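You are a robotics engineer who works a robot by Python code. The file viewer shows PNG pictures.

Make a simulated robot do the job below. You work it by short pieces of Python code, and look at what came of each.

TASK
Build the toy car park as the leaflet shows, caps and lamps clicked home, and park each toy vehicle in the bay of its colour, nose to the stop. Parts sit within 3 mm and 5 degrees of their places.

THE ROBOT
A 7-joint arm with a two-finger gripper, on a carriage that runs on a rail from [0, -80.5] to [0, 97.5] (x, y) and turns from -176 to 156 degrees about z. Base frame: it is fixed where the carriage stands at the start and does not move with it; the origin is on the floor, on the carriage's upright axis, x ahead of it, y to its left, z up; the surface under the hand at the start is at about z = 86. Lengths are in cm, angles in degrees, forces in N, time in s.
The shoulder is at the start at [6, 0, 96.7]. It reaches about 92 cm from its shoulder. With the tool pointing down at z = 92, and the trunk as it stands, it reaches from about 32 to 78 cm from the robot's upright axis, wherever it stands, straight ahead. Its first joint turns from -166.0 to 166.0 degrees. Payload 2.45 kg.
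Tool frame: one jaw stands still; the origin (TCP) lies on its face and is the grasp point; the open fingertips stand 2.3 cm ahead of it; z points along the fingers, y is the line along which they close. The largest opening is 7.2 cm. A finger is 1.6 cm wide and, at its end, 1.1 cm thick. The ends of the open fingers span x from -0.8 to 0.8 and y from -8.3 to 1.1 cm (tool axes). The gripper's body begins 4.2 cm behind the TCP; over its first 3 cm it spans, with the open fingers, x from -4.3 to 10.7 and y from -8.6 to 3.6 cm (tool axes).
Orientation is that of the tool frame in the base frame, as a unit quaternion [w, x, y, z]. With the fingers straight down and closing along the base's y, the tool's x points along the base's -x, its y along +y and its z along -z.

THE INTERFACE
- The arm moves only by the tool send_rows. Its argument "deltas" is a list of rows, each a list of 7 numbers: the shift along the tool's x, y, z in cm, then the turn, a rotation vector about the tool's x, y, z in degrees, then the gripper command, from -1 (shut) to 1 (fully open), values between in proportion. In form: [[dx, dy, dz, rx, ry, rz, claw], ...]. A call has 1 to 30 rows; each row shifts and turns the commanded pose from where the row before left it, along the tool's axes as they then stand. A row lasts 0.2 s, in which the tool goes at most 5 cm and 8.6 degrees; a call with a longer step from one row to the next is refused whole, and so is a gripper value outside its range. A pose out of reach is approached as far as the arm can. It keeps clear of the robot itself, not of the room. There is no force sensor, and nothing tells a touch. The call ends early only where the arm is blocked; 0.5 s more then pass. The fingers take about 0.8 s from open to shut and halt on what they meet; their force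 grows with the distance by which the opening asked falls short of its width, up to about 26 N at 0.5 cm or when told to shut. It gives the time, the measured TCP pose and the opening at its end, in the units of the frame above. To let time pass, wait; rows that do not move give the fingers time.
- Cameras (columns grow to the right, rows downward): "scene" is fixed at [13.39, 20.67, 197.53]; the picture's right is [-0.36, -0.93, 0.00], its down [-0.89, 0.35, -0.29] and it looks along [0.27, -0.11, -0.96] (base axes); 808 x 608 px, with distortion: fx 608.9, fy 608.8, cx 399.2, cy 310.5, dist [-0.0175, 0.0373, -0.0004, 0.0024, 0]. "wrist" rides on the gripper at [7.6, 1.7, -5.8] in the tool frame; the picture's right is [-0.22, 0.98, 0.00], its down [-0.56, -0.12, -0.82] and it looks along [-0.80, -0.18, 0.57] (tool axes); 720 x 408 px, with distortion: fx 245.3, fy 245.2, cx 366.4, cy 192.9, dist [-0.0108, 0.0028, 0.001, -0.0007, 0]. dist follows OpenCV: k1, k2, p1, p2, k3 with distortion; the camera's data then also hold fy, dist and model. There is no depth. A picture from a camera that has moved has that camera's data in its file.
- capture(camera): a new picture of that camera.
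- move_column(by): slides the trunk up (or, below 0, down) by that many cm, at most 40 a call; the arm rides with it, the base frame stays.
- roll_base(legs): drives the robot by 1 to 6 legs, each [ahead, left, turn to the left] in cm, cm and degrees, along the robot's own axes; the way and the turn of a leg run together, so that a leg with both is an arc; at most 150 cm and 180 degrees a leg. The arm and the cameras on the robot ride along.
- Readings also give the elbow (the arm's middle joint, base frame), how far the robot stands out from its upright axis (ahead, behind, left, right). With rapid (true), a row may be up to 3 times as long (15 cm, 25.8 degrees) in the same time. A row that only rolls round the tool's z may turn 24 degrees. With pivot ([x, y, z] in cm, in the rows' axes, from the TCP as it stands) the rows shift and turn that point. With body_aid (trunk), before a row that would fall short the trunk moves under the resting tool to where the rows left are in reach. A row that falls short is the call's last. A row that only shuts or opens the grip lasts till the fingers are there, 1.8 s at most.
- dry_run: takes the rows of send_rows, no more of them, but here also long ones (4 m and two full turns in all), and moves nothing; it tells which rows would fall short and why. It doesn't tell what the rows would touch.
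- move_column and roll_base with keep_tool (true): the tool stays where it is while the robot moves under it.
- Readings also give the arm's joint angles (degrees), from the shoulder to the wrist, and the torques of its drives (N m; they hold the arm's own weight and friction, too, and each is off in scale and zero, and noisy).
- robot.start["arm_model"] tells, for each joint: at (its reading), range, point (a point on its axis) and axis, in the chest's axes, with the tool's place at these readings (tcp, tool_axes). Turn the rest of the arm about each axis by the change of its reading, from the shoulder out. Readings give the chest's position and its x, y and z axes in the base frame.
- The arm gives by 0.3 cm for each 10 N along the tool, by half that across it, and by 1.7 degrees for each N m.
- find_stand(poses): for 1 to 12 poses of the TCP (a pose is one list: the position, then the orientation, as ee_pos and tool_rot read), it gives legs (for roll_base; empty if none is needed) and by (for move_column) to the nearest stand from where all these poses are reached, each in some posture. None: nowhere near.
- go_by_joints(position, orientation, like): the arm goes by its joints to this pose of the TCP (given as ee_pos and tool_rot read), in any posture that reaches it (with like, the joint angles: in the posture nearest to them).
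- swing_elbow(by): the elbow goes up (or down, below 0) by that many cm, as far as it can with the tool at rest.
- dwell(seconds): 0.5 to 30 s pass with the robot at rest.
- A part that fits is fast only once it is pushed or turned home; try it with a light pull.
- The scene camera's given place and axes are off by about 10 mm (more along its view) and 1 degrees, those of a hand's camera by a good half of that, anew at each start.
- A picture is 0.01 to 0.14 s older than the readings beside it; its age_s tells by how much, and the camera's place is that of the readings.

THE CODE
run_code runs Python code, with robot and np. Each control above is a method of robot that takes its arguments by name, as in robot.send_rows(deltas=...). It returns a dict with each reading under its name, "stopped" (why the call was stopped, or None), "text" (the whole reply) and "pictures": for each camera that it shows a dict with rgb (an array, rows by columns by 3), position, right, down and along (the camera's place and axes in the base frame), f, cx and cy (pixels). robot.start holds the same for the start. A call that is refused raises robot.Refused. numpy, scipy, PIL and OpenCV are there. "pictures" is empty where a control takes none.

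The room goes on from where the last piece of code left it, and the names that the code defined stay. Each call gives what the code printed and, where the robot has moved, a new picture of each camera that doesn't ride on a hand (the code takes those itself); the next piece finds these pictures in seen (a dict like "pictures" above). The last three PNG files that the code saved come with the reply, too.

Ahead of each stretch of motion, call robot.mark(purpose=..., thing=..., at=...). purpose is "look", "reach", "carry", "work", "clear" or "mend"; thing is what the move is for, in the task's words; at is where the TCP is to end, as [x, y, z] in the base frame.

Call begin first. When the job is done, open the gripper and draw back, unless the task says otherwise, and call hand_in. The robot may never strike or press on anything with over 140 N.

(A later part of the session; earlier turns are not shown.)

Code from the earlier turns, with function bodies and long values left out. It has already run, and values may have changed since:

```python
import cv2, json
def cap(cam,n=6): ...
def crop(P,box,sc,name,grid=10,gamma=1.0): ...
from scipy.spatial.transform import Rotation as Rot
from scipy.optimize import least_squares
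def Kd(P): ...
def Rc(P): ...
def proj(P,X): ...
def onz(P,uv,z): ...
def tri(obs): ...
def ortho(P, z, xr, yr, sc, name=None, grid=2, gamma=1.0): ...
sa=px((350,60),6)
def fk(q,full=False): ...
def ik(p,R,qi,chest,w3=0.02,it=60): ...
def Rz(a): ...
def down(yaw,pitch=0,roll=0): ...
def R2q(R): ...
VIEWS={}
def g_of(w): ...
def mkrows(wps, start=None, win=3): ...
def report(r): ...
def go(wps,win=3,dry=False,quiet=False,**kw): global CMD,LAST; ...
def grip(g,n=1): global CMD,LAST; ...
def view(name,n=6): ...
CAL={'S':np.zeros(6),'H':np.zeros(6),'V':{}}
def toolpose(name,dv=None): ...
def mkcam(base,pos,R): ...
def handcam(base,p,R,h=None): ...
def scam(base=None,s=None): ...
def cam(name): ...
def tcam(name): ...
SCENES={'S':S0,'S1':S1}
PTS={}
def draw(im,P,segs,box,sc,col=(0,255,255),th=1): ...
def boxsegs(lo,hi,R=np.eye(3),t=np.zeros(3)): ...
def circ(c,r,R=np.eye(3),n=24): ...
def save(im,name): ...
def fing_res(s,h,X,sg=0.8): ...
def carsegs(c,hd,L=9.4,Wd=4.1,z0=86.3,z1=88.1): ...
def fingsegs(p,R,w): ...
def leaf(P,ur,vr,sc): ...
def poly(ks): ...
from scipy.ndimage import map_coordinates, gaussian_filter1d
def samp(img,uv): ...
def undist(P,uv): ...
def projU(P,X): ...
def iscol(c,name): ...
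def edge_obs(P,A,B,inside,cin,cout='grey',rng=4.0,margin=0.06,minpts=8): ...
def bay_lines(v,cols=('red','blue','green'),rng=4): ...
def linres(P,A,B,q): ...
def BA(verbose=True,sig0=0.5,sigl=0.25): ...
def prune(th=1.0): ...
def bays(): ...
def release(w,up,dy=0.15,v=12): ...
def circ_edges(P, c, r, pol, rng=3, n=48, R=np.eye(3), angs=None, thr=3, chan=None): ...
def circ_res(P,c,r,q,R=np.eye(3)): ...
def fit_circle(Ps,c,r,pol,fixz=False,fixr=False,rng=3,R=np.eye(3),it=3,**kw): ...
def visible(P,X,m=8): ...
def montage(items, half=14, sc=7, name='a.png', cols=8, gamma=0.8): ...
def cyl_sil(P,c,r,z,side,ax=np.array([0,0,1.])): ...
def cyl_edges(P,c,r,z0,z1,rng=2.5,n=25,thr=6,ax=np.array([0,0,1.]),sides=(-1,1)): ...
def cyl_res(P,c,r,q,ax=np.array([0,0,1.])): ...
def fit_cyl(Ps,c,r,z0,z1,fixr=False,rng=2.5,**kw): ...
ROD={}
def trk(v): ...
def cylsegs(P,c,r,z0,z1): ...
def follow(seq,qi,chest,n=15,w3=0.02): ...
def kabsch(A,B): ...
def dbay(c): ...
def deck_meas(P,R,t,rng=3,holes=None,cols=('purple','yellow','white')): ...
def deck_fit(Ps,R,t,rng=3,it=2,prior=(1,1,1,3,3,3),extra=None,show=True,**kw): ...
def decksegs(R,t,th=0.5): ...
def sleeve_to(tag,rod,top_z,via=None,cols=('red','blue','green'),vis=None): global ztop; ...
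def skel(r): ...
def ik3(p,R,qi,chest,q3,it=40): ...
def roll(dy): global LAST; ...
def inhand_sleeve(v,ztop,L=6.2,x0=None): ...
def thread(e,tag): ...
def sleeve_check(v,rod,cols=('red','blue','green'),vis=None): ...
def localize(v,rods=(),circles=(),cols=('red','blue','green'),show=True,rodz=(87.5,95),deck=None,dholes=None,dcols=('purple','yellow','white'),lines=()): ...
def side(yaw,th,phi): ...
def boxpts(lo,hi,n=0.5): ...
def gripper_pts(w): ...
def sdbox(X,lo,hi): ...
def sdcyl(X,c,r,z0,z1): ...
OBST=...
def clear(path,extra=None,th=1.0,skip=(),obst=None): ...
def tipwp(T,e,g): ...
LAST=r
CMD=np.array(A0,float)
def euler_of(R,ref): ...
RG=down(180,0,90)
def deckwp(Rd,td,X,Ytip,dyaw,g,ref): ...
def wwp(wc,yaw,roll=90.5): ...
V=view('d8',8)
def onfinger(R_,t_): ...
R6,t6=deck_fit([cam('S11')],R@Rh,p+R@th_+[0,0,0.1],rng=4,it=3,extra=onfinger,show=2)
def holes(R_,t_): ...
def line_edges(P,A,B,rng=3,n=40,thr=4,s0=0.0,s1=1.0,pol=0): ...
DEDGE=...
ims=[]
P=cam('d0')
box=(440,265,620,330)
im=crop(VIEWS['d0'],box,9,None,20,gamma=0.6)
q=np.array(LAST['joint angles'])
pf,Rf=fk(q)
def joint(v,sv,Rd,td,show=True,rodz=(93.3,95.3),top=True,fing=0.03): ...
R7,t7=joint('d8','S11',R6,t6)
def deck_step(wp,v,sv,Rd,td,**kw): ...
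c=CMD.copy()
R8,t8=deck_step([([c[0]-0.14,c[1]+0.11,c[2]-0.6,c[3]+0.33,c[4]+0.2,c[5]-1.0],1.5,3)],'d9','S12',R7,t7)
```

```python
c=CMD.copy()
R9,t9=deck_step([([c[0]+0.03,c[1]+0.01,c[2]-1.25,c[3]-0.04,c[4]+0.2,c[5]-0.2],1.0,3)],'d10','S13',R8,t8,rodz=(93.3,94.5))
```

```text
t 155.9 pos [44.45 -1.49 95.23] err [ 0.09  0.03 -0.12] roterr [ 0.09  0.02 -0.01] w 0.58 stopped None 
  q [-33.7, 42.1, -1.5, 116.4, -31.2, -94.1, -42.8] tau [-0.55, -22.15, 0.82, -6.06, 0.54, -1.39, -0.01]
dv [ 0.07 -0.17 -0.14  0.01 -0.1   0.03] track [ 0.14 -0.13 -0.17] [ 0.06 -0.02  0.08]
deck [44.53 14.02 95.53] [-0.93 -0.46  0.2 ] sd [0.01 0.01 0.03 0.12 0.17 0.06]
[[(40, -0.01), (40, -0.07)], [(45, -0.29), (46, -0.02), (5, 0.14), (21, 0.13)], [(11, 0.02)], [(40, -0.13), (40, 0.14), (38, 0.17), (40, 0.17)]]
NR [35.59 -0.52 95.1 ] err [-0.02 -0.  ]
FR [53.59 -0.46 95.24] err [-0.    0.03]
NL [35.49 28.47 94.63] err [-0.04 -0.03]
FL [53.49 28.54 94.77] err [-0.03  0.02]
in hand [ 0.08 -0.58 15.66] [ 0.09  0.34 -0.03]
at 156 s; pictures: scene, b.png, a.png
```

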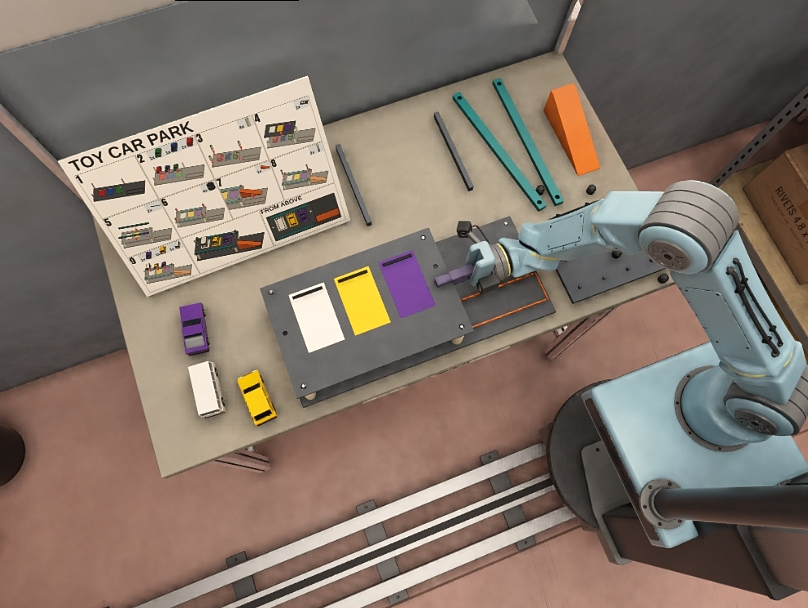

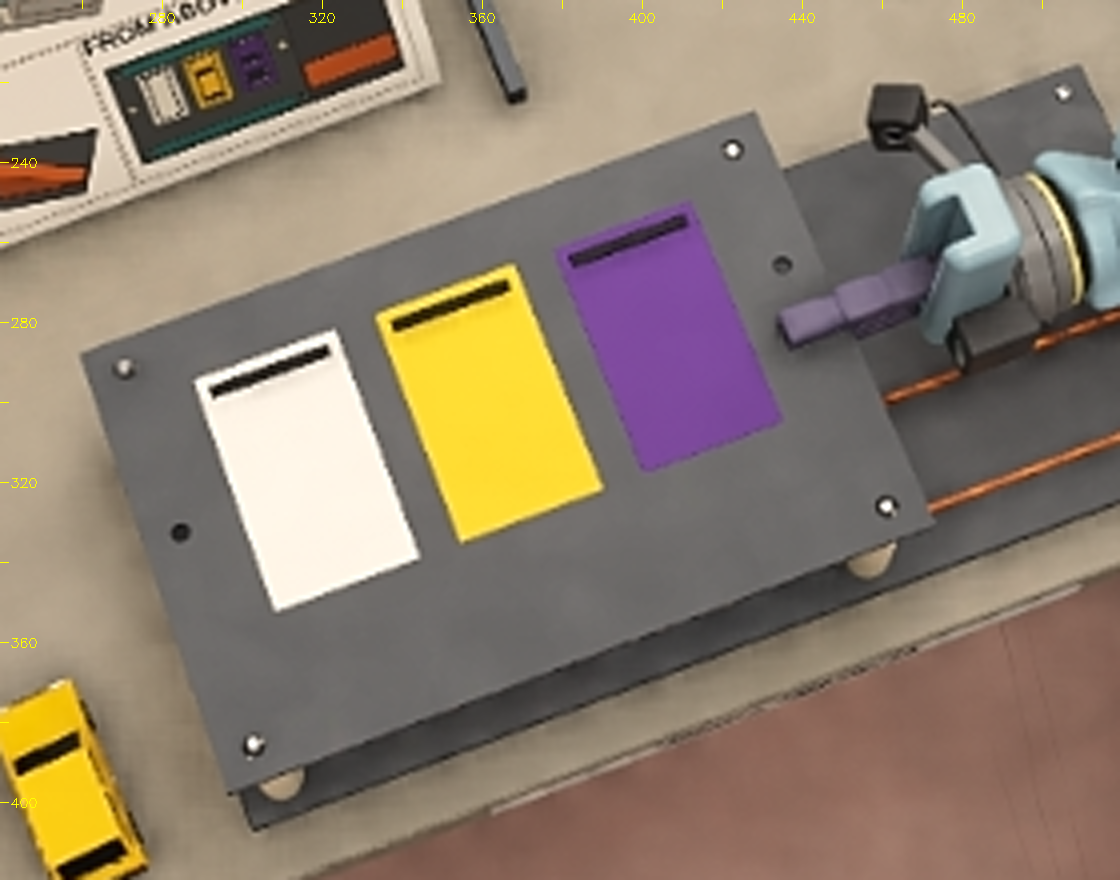

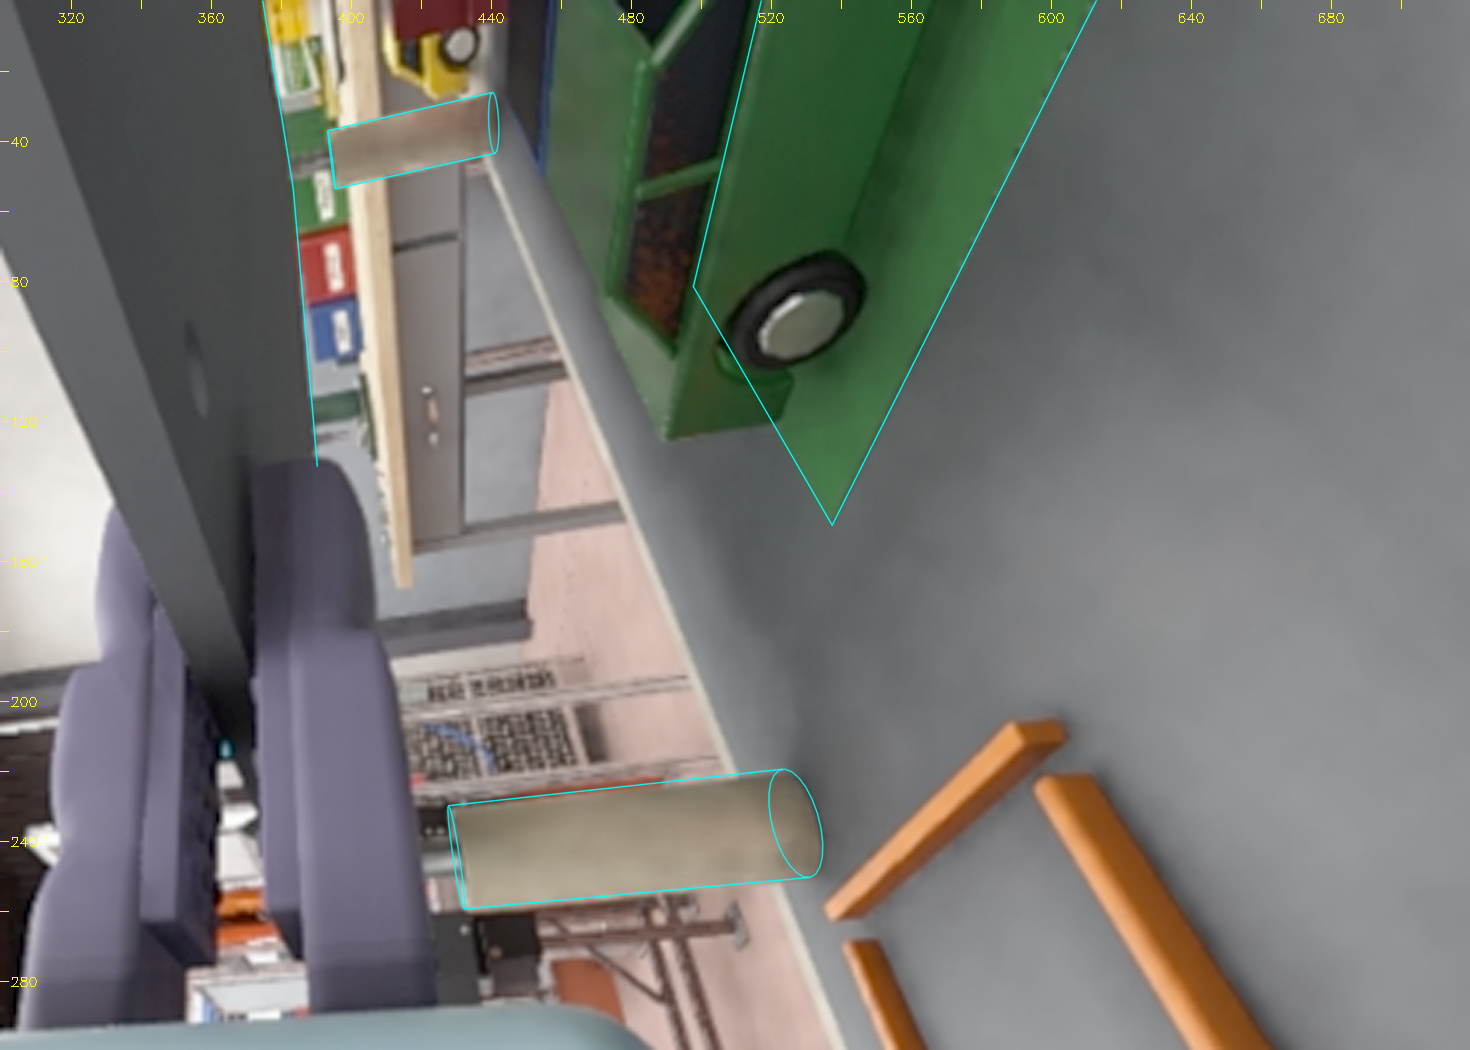

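```python
c=CMD.copy()
r=go([([c[0],c[1],c[2]-1.75],1.5)])
V=view('d11',3)
c=CMD.copy(); print(c)
wp1=[([c[0],c[1],c[2],c[3],c[4],c[5],g_of(1.2)],1,3,0.3),([c[0],c[1],92.72,c[3],c[4],86.0,g_of(2.0)],1.2,5)]
rows,out=mkrows(wp1); o2=out.copy(); o2[:,:3]+=[0.12,-0.14,-0.15]; clear(o2,th=1.5)
r=go(wp1)
V=view('d12',6); SCENES['S14']=cap('scene',10)
RF,tF=deck_fit([cam('S14')],Rz(0.12),np.array([44.56,14.0,93.52]),prior=(1,1,1,1,1,1)); holes(RF,tF)
box=(300,0,720,300); im=crop(V,box,3.5,'a.png',20,gamma=0.6)
```

```text
t 157.7 pos [44.54 -1.65 93.59] err [ 0.18 -0.13 -0.01] roterr [ 0.09  0.02 -0.01] w 0.58 stopped None 
  q [-33.4, 44.2, -1.0, 116.4, -30.4, -95.3, -44.4] tau [-0.95, -22.31, 1.25, -5.07, 0.31, -1.48, -0.04]
[ 44.36  -1.52  93.6  180.09   0.1   89.1   -1.  ]
{('wrist', 'plate'): (np.float64(1.02), 0), ('wrist', 'frame'): (np.float64(0.91), 0), ('wrist', 'lamps'): (np.float64(1.14), 0)}
t 159.6 pos [44.28 -1.53 92.78] err [-0.08 -0.01  0.06] roterr [ 0.11 -0.14 -0.  ] w 1.92 stopped None 
  q [-34.8, 44.1, -2.8, 116.2, -32.2, -92.5, -44.7] tau [-1.31, -21.22, -0.37, -4.74, 0.18, -0.79, 0.01]
deck t [44.57 13.96 93.32] rpy [-0.08 -1.56  0.18] sd [0.03 0.01 0.09 0.3  0.31 0.08] rms 0.73 [(12, 6)]
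NR [35.63 -0.57 92.5 ] err [ 0.03 -0.06]
FR [53.62 -0.52 92.99] err [ 0.04 -0.02]
NL [35.54 28.43 92.46] err [ 0.01 -0.07]
FL [53.53 28.48 92.95] err [ 0.02 -0.03]
at 160 s; pictures: scene, a.png
```

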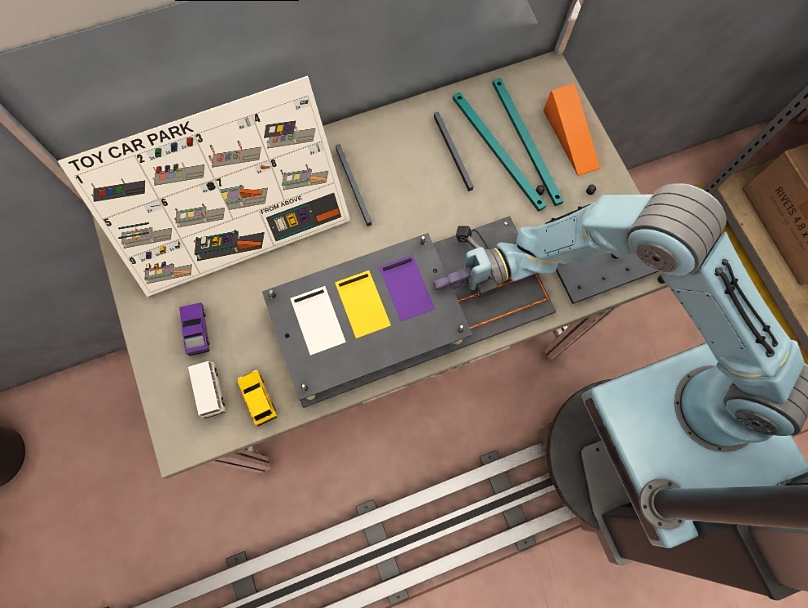

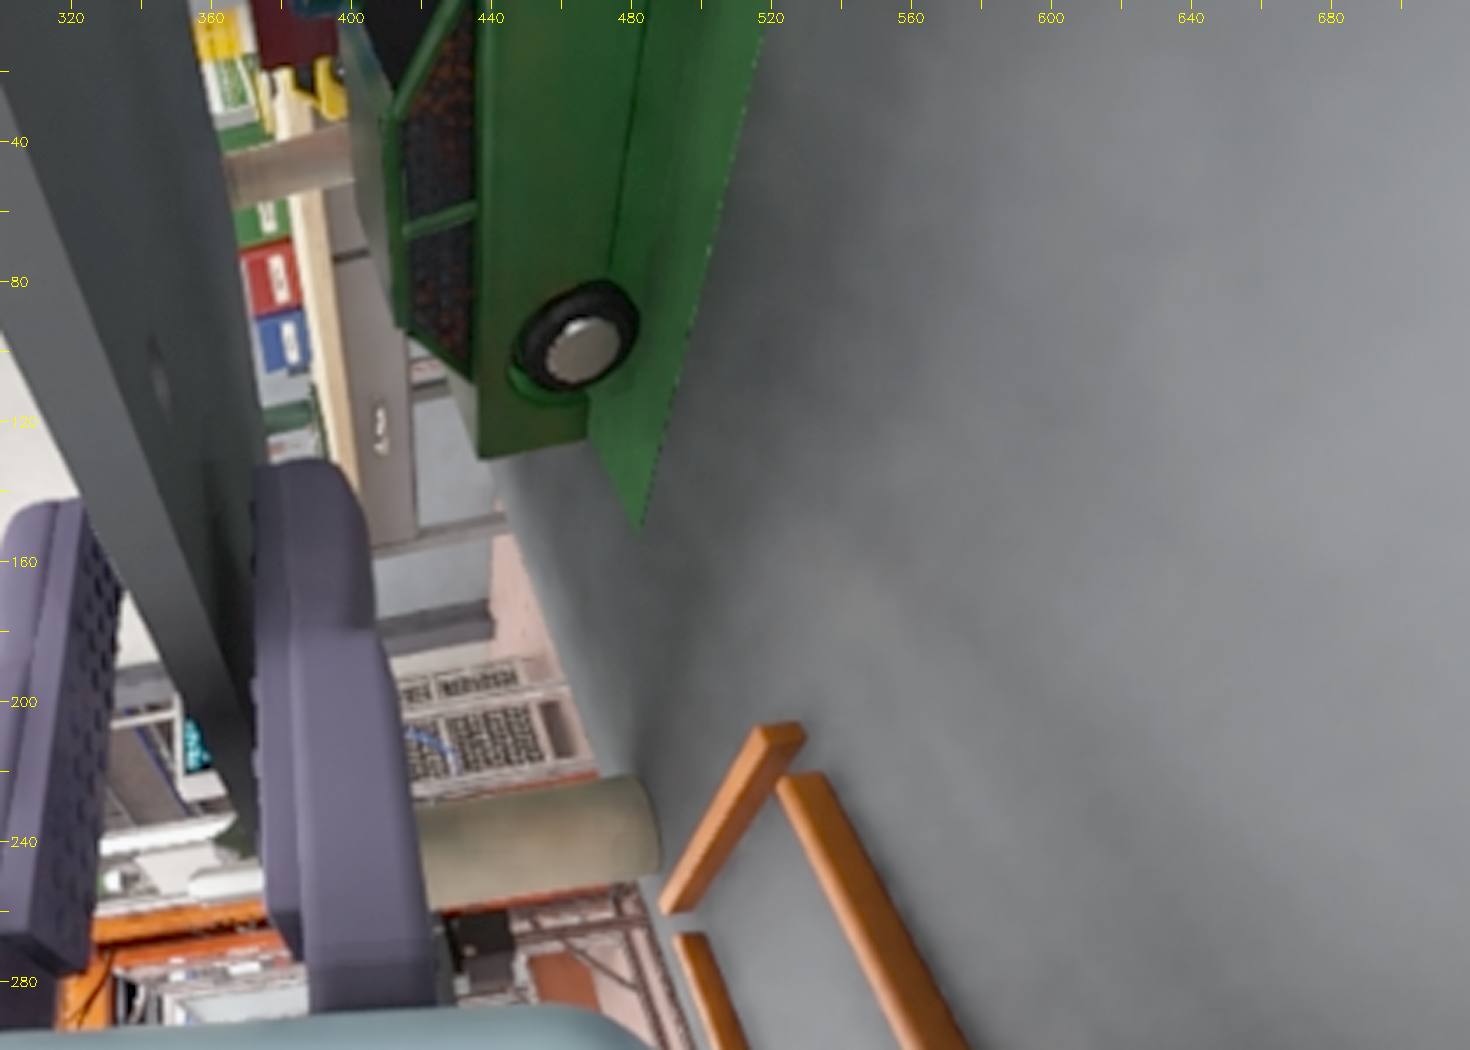

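```python
DECKF=(Rz(0.12),np.array([44.56,14.0,93.52]))
OBST['deck']=lambda X:sdbox(X,(34.06,-2.2,92.92),(55.06,30.2,93.52))
def wpe(th,depth,zp,g): return tipwp((44.3,-2.1+depth*np.cos(np.radians(th)),zp-depth*np.sin(np.radians(th))),side(180,th,0),g_of(g))
wp=[(wpe(14,2.4,92.75,2.8),4,20),(wpe(27,0.3,92.75,3.0),5,20),(wpe(32,-3.0,92.75,3.0),8,20),(tipwp((45,-8,103),side(175,38,0),g_of(3.0)),14,25)]
rows,out=go(wp,dry=True); o2=out.copy(); o2[:,:3]+=[0.05,-0.1,-0.1]; clear(o2,th=1.5)
# rails: holes
RAIL={}
for nm,(uvN,uvF) in {'A':(sa(1137,853),sa(658,226)),'B':(sa(1244,821),sa(895,141))}.items():
    hs=[]
    for uv,vs in((uvN,['S','S14','w1','t0','s0','s3','w2']),(uvF,['S','S14','w1','v0'])):
        c0=onz(cam('S'),uv,87.0); use=[]
        for v in vs:
            c,r_,i=fit_circle([cam(v)],c0,0.45,-1,fixz=True,fixr=True,rng=4)
            if i[0][0]>40 and i[0][1]<0.5: use.append((cam(v),proj(cam(v),c),v))
        X,res=tri([(u[0],u[1]) for u in use]); print(nm,X,[(u[2],r_.tolist()) for u,r_ in zip(use,res)]); hs.append(X)
    RAIL[nm]=hs; print(np.linalg.norm(hs[1]-hs[0]),np.degrees(np.arctan2(*(hs[1]-hs[0])[1::-1])),(hs[0]+hs[1])/2)
```

```text
14 rows every row is in reach
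{('ffinger', 'deck'): (np.float64(0.15), 4), ('mfinger', 'deck'): (np.float64(0.97), 0), ('wrist', 'plate'): (np.float64(1.48), 0), ('wrist', 'frame'): (np.float64(1.39), 0), ('wrist', 'lamps'): (np.float64(1.26), 0)}
A [ 55.86 -27.07  87.09] [('S', [0.0, 0.0]), ('S14', [0.0, 0.0]), ('w1', [0.1, 0.0]), ('t0', [-0.1, 0.0]), ('s0', [0.0, -0.0]), ('s3', [0.0, 0.0]), ('w2', [-0.0, -0.0])]
A [ 84.29 -21.54  87.11] [('S', [-0.0, -0.0]), ('S14', [-0.0, 0.0]), ('v0', [-0.0, 0.0])]
28.963007844545608 11.004396240306567 [ 70.07 -24.31  87.1 ]
B [ 55.63 -30.97  87.11] [('S', [0.1, 0.0]), ('S14', [0.1, 0.0]), ('w1', [0.1, 0.1]), ('t0', [-0.0, 0.1]), ('s0', [-0.0, 0.0]), ('s3', [0.1, -0.0]), ('w2', [0.0, -0.2])]
B [ 84.64 -30.93  87.09] [('S', [0.2, -0.2]), ('S14', [0.2, -0.2]), ('w1', [0.3, -0.2]), ('v0', [0.1, -0.1])]
29.004961553900177 0.09366263622022673 [ 70.14 -30.95  87.1 ]
at 160 s; pictures: scene
```

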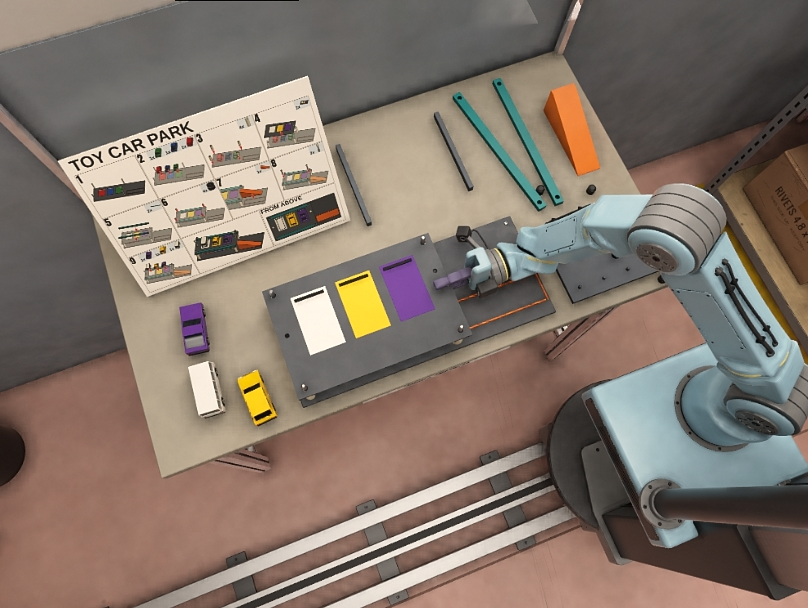

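```python
wp=[(wpe(14,2.4,92.6,2.9),4,20),(wpe(27,0.3,92.55,3.1),5,20),(wpe(32,-3.0,92.6,3.1),8,20),(tipwp((45,-8,102),side(175,38,0),g_of(3.1)),14,25)]
rows,out=mkrows(wp); o2=out.copy(); o2[:,:3]+=[0.05,-0.1,-0.1]; clear(o2,th=1.5)
robot.mark(purpose='clear',thing='deck',at=[float(v) for v in wp[-1][0][:3]])
r=go(wp); SCENES['S15']=cap('scene',8)
ch=np.array(LAST['chest position']); qS=np.array(LAST['joint angles'])
RA=[69.86,-23.21,98,11,0,0,CMD[6]]
qT,e=ik3(RA[:3],down(*RA[3:6]),[-15,50,0,55,-30,90,-10],ch,10); print(qT,e)
for s_ in np.linspace(0,1,11):
    q=qS*(1-s_)+qT*s_; p,R=fk(q); p=p+ch; X=np.vstack(list(gripper_pts(3).values()))@R.T+p
    print(p,R[:,2],'low',X[:,2].min().round(1),'clear',min(fn(X).min() for fn in OBST.values()).round(1))
```

```text
{('ffinger', 'deck'): (np.float64(0.27), 0), ('mfinger', 'deck'): (np.float64(0.97), 0), ('wrist', 'plate'): (np.float64(1.48), 0), ('wrist', 'frame'): (np.float64(1.39), 0), ('wrist', 'lamps'): (np.float64(1.26), 0)}
t 162.7 pos [ 44.72  -9.92 103.43] err [-0.12 -0.11  0.01] roterr [0.16 0.05 0.18] w 3.12 stopped None 
  q [-48.1, 19.8, -24.7, 115.1, -82.0, -59.5, -12.4] tau [-0.66, -15.13, -1.62, -7.07, 0.67, -0.19, -0.03]
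[-14.44  53.04  10.    47.66 -37.    95.63 -17.97] 0.0005126433140719117
[ 44.7   -9.81 103.42] [ 0.06  0.79 -0.61] low 101.1 clear 9.9
[ 52.35  -8.86 104.38] [ 0.33  0.74 -0.58] low 102.1 clear 9.3
[ 59.21  -9.32 105.37] [ 0.55  0.64 -0.54] low 103.1 clear 11.7
[ 64.94 -11.   106.03] [ 0.71  0.48 -0.51] low 103.8 clear 14.6
[ 69.34 -13.54 106.07] [ 0.8   0.29 -0.52] low 103.8 clear 17.5
[ 72.3  -16.49 105.34] [ 0.82  0.1  -0.56] low 103.0 clear 17.1
[ 73.82 -19.36 103.9 ] [ 0.76 -0.07 -0.65] low 101.4 clear 15.5
[ 74.03 -21.68 101.99] [ 0.63 -0.17 -0.76] low 99.3 clear 13.4
[ 73.2  -23.13 100.02] [ 0.44 -0.2  -0.87] low 97.3 clear 11.4
[ 71.67 -23.59  98.52] [ 0.23 -0.14 -0.96] low 95.9 clear 10.0
[ 69.86 -23.21  98.  ] [ 0. -0. -1.] low 95.7 clear 9.8
at 163 s; pictures: scene
```

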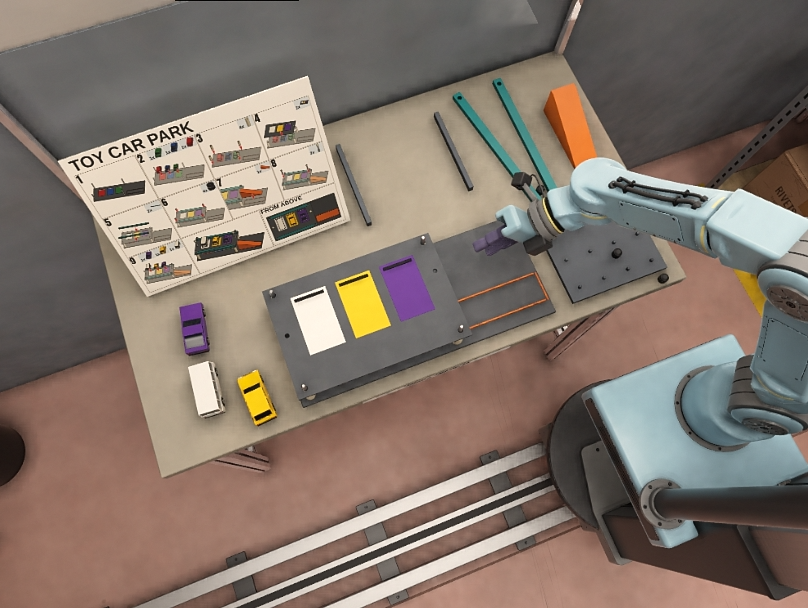

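```python
RA=[69.86,-23.21,96.5,11,0,0,CMD[6]]
robot.mark(purpose='reach',thing='rail',at=[69.86,-23.21,88.45])
r=robot.go_by_joints(position=[float(v) for v in RA[:3]],orientation=[float(v) for v in R2q(down(*RA[3:6]))],like=[float(v) for v in qT]); LAST=r; CMD=np.array(RA,float); report(r)
def railsegs(h0,h1):
    d=(h1-h0)/np.linalg.norm(h1-h0); n=np.cross([0,0,1],d); n/=np.linalg.norm(n); R_=np.array([d,n,np.cross(d,n)]).T
    return boxsegs((-16,-1,-1.2),(16,1,0),R_,(h0+h1)/2)+circ(h0,.45)+circ(h1,.45)
def rail_lines(h0,h1):
    d=(h1-h0)/np.linalg.norm(h1-h0); n=np.cross([0,0,1],d); m=(h0+h1)/2
    return [(m+s*n-15*d,m+s*n+15*d,m,'teal','any') for s in(-1,1)]
V=view('a0'); p,R=localize('a0',circles=[(RAIL['A'][1],.45,-1),(RAIL['B'][1],.45,-1)],cols=())
box=(0,0,720,300); im=crop(V,box,2.5,None,20,gamma=0.8); draw(im,cam('a0'),railsegs(*RAIL['A'])+railsegs(*RAIL['B']),box,2.5,(255,0,255)); save(im,'a.png')
```

```text
t 167.9 pos [ 69.89 -23.26  96.56] err [ 0.03 -0.05  0.06] roterr [-0.23 -0.02 -0.22] w 3.12 stopped None 
  q [-14.0, 53.4, 11.1, 49.7, -36.9, 92.7, -15.9] tau [-0.78, -26.36, 0.31, -8.54, -0.29, 0.01, -0.02]
a0 lines 0 rods [] circ [0, 23] dv [-0.02  0.01 -0.05  0.02  0.05 -0.  ] sd [0.06 0.04 0.05 0.1  0.1  0.09] track [ 0.02 -0.04 -0.02] [-0.11  0.01 -0.25] rms 0.71
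at 168 s; pictures: scene, a.png
```

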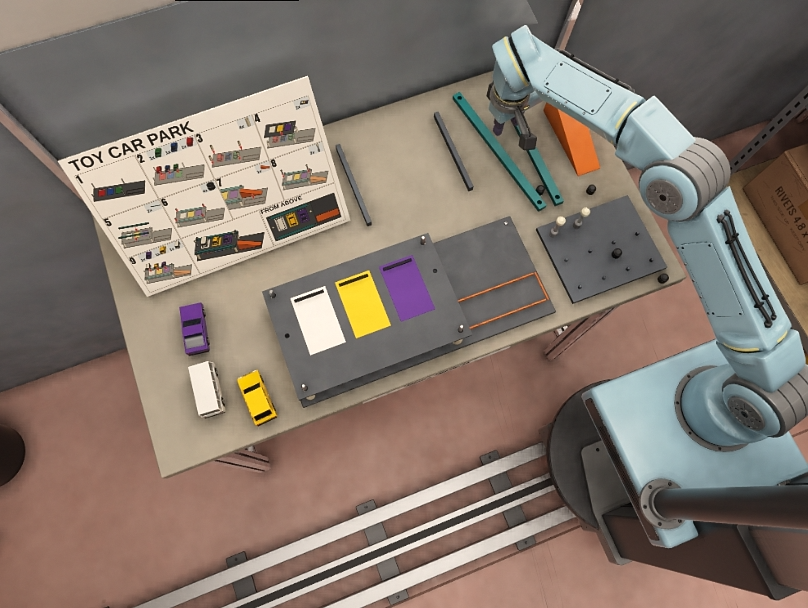

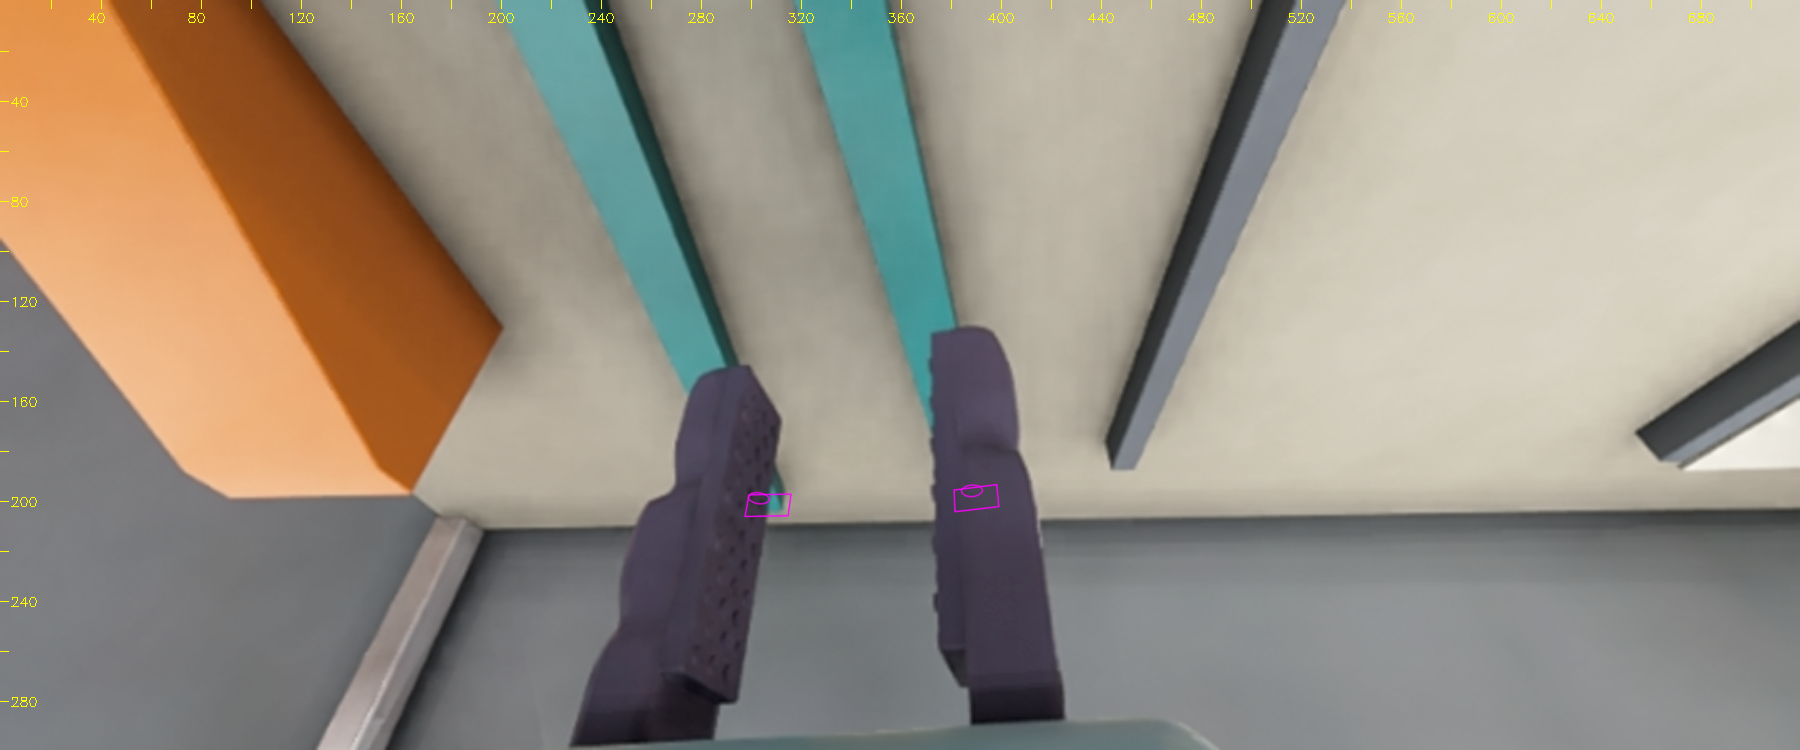

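```python
def rail_sides(v,zt,y0=-1.1,xr=(-6,3.5),rng=6):
    T=tcam(v); out=[]
    for s in(-1,1):
        A_,B_=np.array([xr[1],y0+s*0.95,zt]),np.array([xr[0],y0+s*0.95,zt]); o=edge_obs(T,A_,B_,np.array([0,y0,zt]),'teal','any',rng=rng)
        if o is None: out.append(None); continue
        K,_=Kd(T); r_=np.c_[(o[0]-[K[0,2],K[1,2]])/[K[0,0],K[1,1]],np.ones(2)]@Rc(T).T; X=T['position']+r_*((zt-T['position'][2])/r_[:,2])[:,None]
        sl=(X[1,1]-X[0,1])/(X[1,0]-X[0,0]); out.append((round(X[0,1]-sl*X[0,0],3),round(np.degrees(np.arctan(sl)),2),o[1]))
    return out
CAL['V'].pop('a0'); p,R=toolpose('a0'); print(rail_sides('a0',p[2]-87.1), R.T@((RAIL['A'][0]+RAIL['A'][1])/2-p))
```

```text
[(np.float64(-2.011), np.float64(-0.11), 142), (np.float64(-0.258), np.float64(-0.22), 144)] [ 0.03 -1.04  9.44]
at 168 s; pictures: none, as the robot has not moved
```

```python
n_=np.array([-np.sin(np.radians(11)),np.cos(np.radians(11))])
x,y=np.array([69.84,-23.21])-0.13*n_
r=go([([x,y,90.5,11.1,0,0,g_of(2.7)],10),([x,y,88.47],5)]); r=grip(-1)
V=view('a1'); SCENES['S16']=cap('scene',8); p,R=toolpose('a1'); print(rail_sides('a1',p[2]-87.1,-0.9,xr=(1,5.5)))
def scene_holes(sv,hs,r=0.45,rng=3):
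    out=[]
    for h in hs:
        c,r_,i=fit_circle([cam(sv)],h,r,-1,fixz=True,fixr=True,rng=rng); out.append(c); print('  hole',c,i)
    return out
hs=scene_holes('S16',RAIL['A']); HIN=[R.T@(h-p) for h in hs]; print(HIN)
crop(V,(100,0,620,300),3,'a.png',20,gamma=0.8)
```

```text
t 169.9 pos [ 69.88 -23.38  88.46] err [ 0.02 -0.04 -0.01] roterr [-0.23 -0.02 -0.19] w 2.76 stopped None 
  q [-13.2, 56.8, 11.7, 57.2, -33.2, 79.2, -9.5] tau [-0.92, -26.51, 0.46, -8.17, -0.25, 0.03, -0.02]
t 170.7 pos [ 69.88 -23.39  88.46] err [ 0.02 -0.05 -0.01] roterr [-0.23 -0.02 -0.19] w 1.68 stopped None 
  q [-13.2, 56.8, 11.7, 57.2, -33.2, 79.2, -9.5] tau [-0.69, -26.77, 0.97, -7.96, -0.21, 0.07, -0.03]
[(np.float64(-1.725), np.float64(-0.18), 135), (np.float64(0.035), np.float64(-0.34), 139)]
  hole [ 55.8  -26.9   87.09] [(48, 0.09)]
  hole [ 84.23 -21.35  87.11] [(48, 0.07)]
[array([14.55, -0.77,  1.36]), array([-14.41,  -0.69,   1.32])]
at 171 s; pictures: scene, a.png
```

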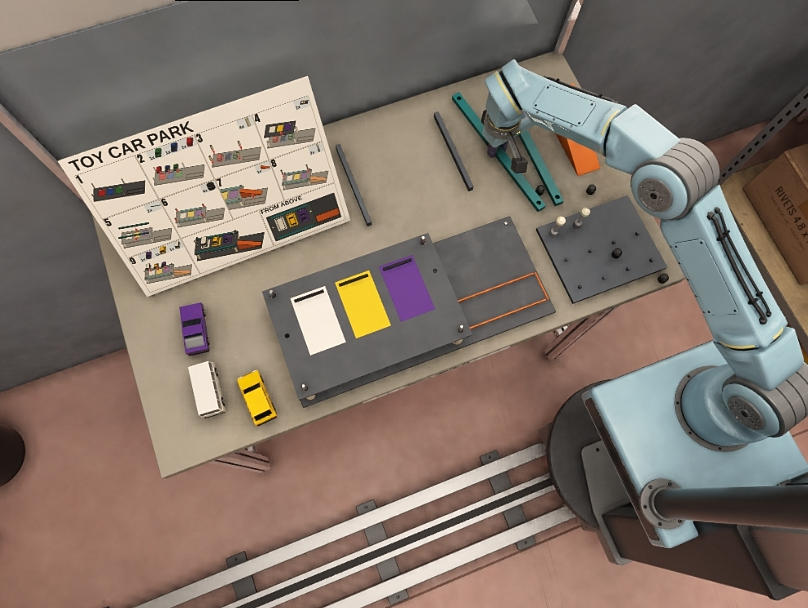

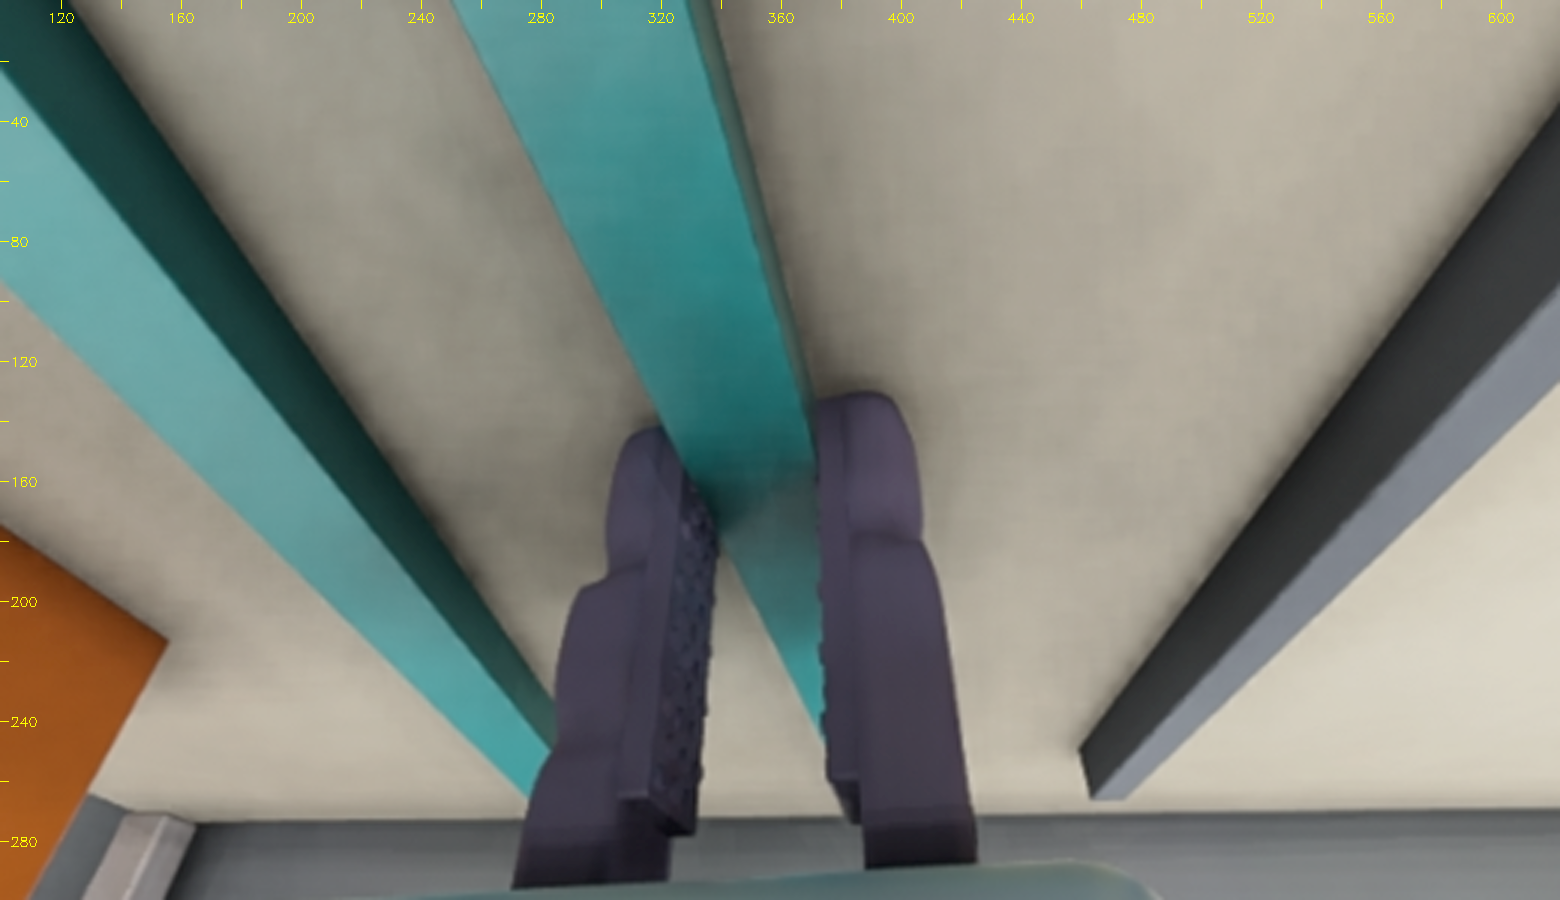

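```python
import inspect
SCENES['sA0']=cap('scene',4)
save(cv2.resize(SCENES['sA0']['rgb'],None,fx=1.6,fy=1.6,interpolation=cv2.INTER_CUBIC),'s.png')
print(ROD)
```

```text
{'NR': array([35.6 , -0.52]), 'FR': array([53.59, -0.49]), 'FL': array([53.51, 28.52]), 'NL': array([35.53, 28.5 ])}
at 171 s; pictures: s.png
```

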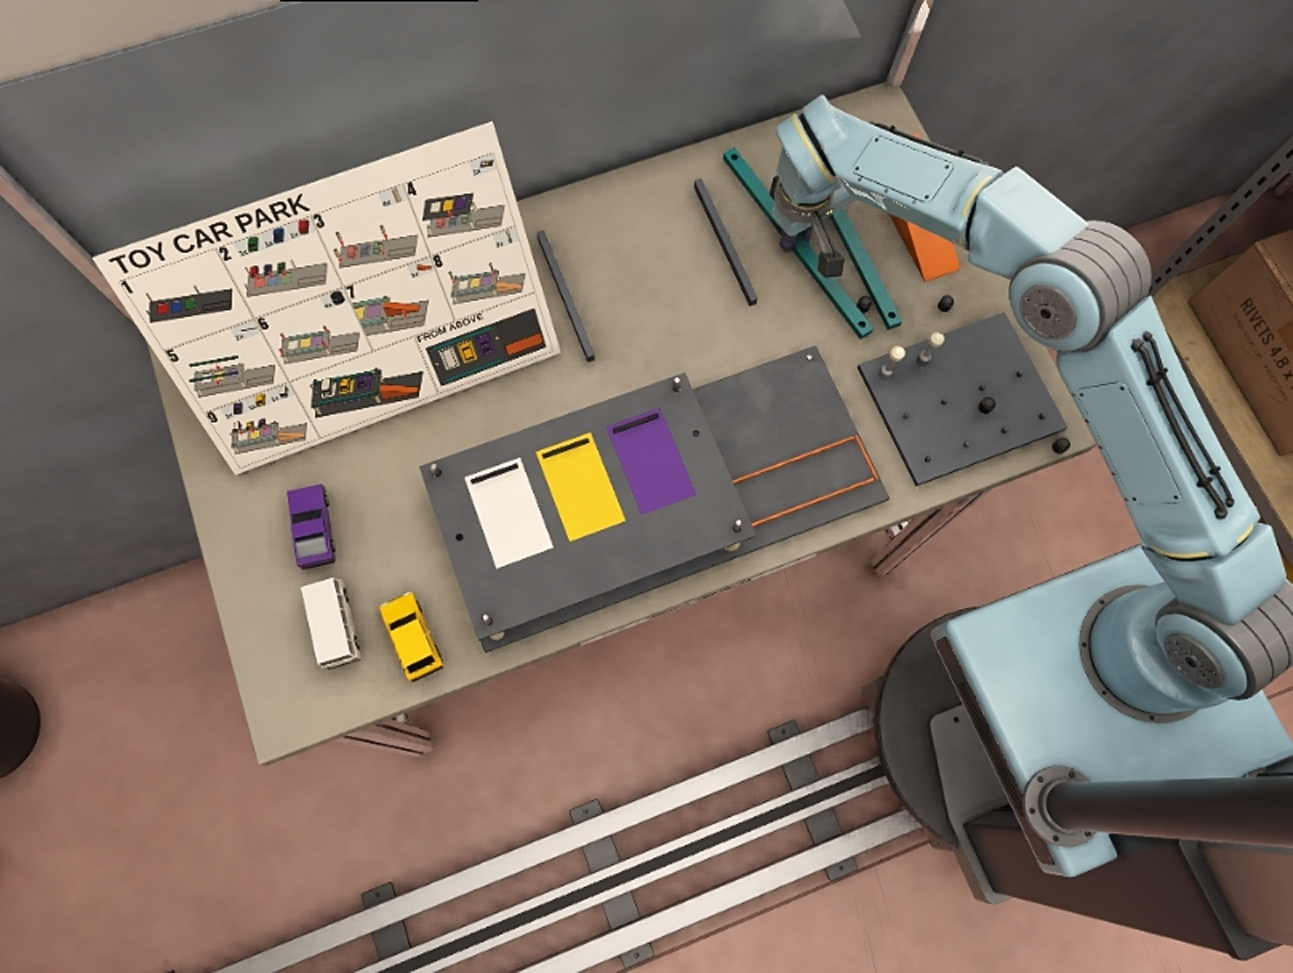

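```python
SC=cam('sA0')
def segdist(p1,q1,p2,q2):
    s=np.linspace(0,1,60)[:,None]; A=p1+(q1-p1)*s; d=q2-p2
    t=np.clip((A-p2)@d/(d@d+1e-9),0,1); return np.linalg.norm(A-(p2+t[:,None]*d),axis=1).min()
def armcaps(q,chest):
    p,R,pts,axs=fk(q,True); pts=pts+chest; p=p+chest
    return [(pts[1],pts[3],6.5),(pts[3],pts[3]+0.01,8),(pts[3],pts[5],5.5),(pts[5],p-R[:,2]*8,5),(p-R[:,2]*6,p+R@np.array([9,2,-6.5]),2.2),(p+R@np.array([0,-7,-5.5]),p+R@np.array([0,1.5,-5.5]),2.2)]
def vis(q,chest,X):
    return min(segdist(SC['position'],np.array(X,float),a,b)-r for a,b,r in armcaps(q,chest))
qn=np.array(LAST['joint angles'])
for tx,ks in ((53.55,('FR','FL')),(35.57,('NR','NL'))):
  for by in (-34,-24,-14,-4,6,14,24):
    ch=np.array([0,by,96.7])
    for yaw in (90,-90):
        qi=qn.copy(); qi[0]=-np.degrees(np.arctan2(14-by,tx-6)); qi[6]=qi[0]+yaw
        best=None
        q,e=ik([tx,14,98.5],down(yaw),qi,ch)
        print(tx,by,yaw,q.round(0),round(e,2),[round(vis(q,ch,[*ROD[k],96]),1) for k in ks])
```

```text
53.55 -34 90 [-36.  55.  26.  45. -52. 100. -66.] 0.0 [np.float64(-5.3), np.float64(9.4)]
53.55 -34 -90 [ -36.   55.   26.   45.  -52.  100. -246.] 0.0 [np.float64(-5.3), np.float64(5.0)]
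53.55 -24 90 [-21.  44.  33.  71. -49.  85. -60.] 0.0 [np.float64(-4.1), np.float64(9.4)]
53.55 -24 -90 [ -21.   44.   33.   71.  -49.   85. -240.] 0.0 [np.float64(-4.1), np.float64(5.0)]
53.55 -14 90 [ -6.  38.  40.  87. -47.  77. -61.] 0.0 [np.float64(-4.3), np.float64(9.4)]
53.55 -14 -90 [  -6.   38.   40.   87.  -47.   77. -241.] 0.0 [np.float64(-4.3), np.float64(5.0)]
53.55 -4 90 [ 10.  34.  46.  97. -47.  73. -66.] 0.0 [np.float64(-5.1), np.float64(9.4)]
53.55 -4 -90 [  10.   34.   46.   97.  -47.   73. -246.] 0.0 [np.float64(-5.1), np.float64(5.0)]
53.55 6 90 [ 27.  32.  52. 102. -48.  71. -74.] 0.0 [np.float64(-3.9), np.float64(9.4)]
53.55 6 -90 [  27.   32.   52.  102.  -48.   71. -254.] 0.0 [np.float64(-3.9), np.float64(5.0)]
53.55 14 90 [-22.  25. -30. 104.  -3.  65. 239.] 0.0 [np.float64(1.7), np.float64(4.3)]
53.55 14 -90 [-22.  25. -30. 104.  -3.  65.  59.] 0.0 [np.float64(5.3), np.float64(4.3)]
53.55 24 90 [ -5.  25. -22. 101.  -6.  65. 230.] 0.0 [np.float64(1.7), np.float64(1.8)]
53.55 24 -90 [ -5.  25. -22. 101.  -6.  65.  50.] 0.0 [np.float64(6.6), np.float64(1.8)]
35.57 -34 90 [-41.  37.  29.  84. -40.  76. -39.] 0.0 [np.float64(-3.7), np.float64(8.3)]
35.57 -34 -90 [ -41.   37.   29.   84.  -40.   76. -219.] 0.0 [np.float64(-3.7), np.float64(4.1)]
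35.57 -24 90 [-26.  27.  35. 102. -36.  66. -39.] 0.0 [np.float64(-4.0), np.float64(8.3)]
35.57 -24 -90 [ -26.   27.   35.  102.  -36.   66. -219.] 0.0 [np.float64(-4.0), np.float64(4.1)]
35.57 -14 90 [ -9.  18.  42. 117. -32.  59. -46.] 0.0 [np.float64(-5.1), np.float64(8.3)]
35.57 -14 -90 [  -9.   18.   42.  117.  -32.   59. -226.] 0.0 [np.float64(-5.1), np.float64(4.1)]
35.57 -4 90 [ 14.  10.  51. 127. -26.  54. -61.] 0.0 [np.float64(-3.5), np.float64(8.3)]
35.57 -4 -90 [  14.   10.   51.  127.  -26.   54. -241.] 0.0 [np.float64(-3.5), np.float64(4.1)]
35.57 6 90 [ 46.   4.  64. 134. -19.  52. -82.] 0.0 [np.float64(0.1), np.float64(8.3)]
35.57 6 -90 [  46.    4.   64.  134.  -19.   52. -262.] 0.0 [np.float64(0.1), np.float64(4.1)]
35.57 14 90 [-24.   1. -24. 135. -13.  51. 256.] 0.0 [np.float64(1.4), np.float64(7.0)]
35.57 14 -90 [-24.   1. -24. 135. -13.  51.  76.] 0.0 [np.float64(3.3), np.float64(4.1)]
35.57 24 90 [  3.   3. -16. 133. -13.  52. 236.] 0.0 [np.float64(1.4), np.float64(3.9)]
35.57 24 -90 [  3.   3. -16. 133. -13.  52.  56.] 0.0 [np.float64(5.2), np.float64(3.9)]
at 171 s; pictures: none, as the robot has not moved
```

```python
S=cap('scene',10); SCENES['sA0']=S; SC=cam('sA0')
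im=ortho(SC,93.52,(46,57),(-3,31),36,None,grid=1)
save(im,'o.png')
# leaflet rectified
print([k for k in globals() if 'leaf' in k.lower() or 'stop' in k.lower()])
print(list(VIEWS.keys()))
```

```text
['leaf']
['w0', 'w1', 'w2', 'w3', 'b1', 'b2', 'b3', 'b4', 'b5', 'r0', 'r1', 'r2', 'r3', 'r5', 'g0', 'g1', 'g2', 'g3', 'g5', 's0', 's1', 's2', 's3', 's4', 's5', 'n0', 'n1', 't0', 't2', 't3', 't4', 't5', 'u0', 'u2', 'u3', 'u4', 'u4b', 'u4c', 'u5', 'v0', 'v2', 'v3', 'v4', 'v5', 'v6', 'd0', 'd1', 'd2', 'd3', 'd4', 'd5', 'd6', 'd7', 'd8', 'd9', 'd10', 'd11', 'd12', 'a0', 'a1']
at 171 s; pictures: o.png
```

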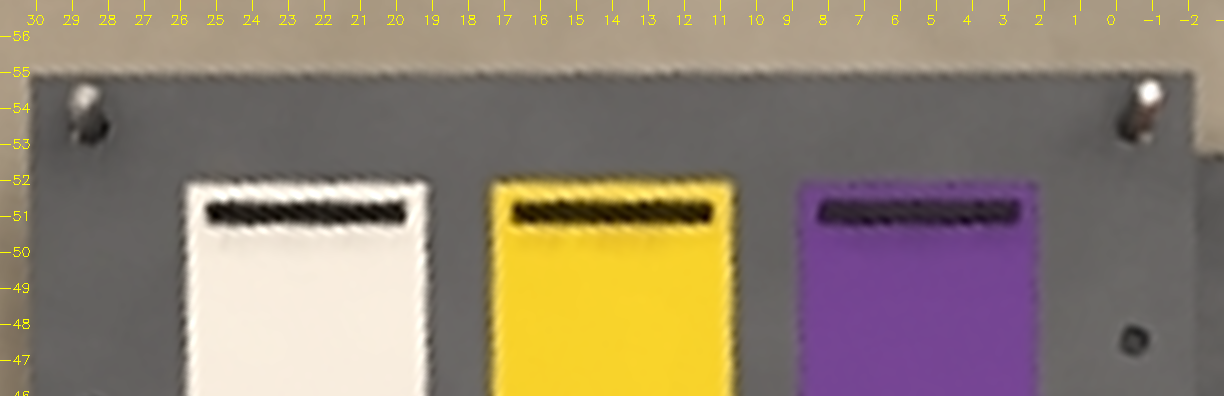

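```python
RAILP={'rail':np.array([[x,y,z] for x in np.linspace(-16,16,33) for y in (-1.7,0.05) for z in (1.35,2.55)])}
wps=[([None,None,92.0],10),([66,-21.5,98.0,28],18,40),([52.75,-16.0,100.0,90],18,40)]
rows,out=go(wps,dry=True)
clear(out[3:],RAILP,th=2.0)
robot.mark(purpose='carry',thing='first teal rail onto the far rods',at=[52.75,14.0,96.1])
go(wps)
roll(30)
SCENES['sA1']=cap('scene',8); view('a2')
save(cv2.resize(SCENES['sA1']['rgb'],None,fx=1.6,fy=1.6,interpolation=cv2.INTER_CUBIC),'s.png')
save(cv2.resize(VIEWS['a2']['rgb'],None,fx=2,fy=2,interpolation=cv2.INTER_CUBIC),'w.png')
print(CMD)
```

```text
14 rows every row is in reach
{('rail', 'rods'): (np.float64(1.68), 9)}
t 174.0 pos [ 52.77 -16.11  99.87] err [ 0.02 -0.11 -0.13] roterr [0.08 0.08 0.  ] w 1.68 stopped None 
  q [-10.3, 34.0, 32.5, 86.7, -40.9, 76.7, -65.1] tau [-0.94, -19.71, 2.48, -7.65, -0.17, -0.24, 0.04]
t: 176.2 | ee_pos: [52.81, 14.02, 99.89] | tool_rot: [0.0, 0.707, -0.707, -0.001] | gripper_width: 1.68 | joint angles: [-10.4, 34.1, 32.5, 86.7, -40.9, 76.6, -65.0] | joint torques: [-0.93, -20.18, 2.66, -7.99, -0.27, -0.09, 0.0] | elbow: [30.65, -7.54, 128.56] | trunk travel left (down, up): [-45.1, 13.9] | robot x, y, heading: [0.25, -14.07, -0.3] | stands out: [60.5, 22.8, 132.6, 87.4] | chest position: [0.15, -14.01, 96.61] | chest axes: [[1.0, -0.0022, 0.0], [0.0022, 1.0, -0.0001], [0.0, 0.0001, 1.0]]
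t 176.2 pos [52.81 14.02 99.89] err [ 0.06 -0.1  -0.11] roterr [0.08 0.08 0.  ] w 1.68 stopped None 
  q [-10.4, 34.1, 32.5, 86.7, -40.9, 76.6, -65.0] tau [-0.93, -20.18, 2.66, -7.99, -0.27, -0.09, 0.0]
[ 52.75  14.12 100.    90.     0.     0.    -1.  ]
at 176 s; pictures: scene, s.png, w.png
```

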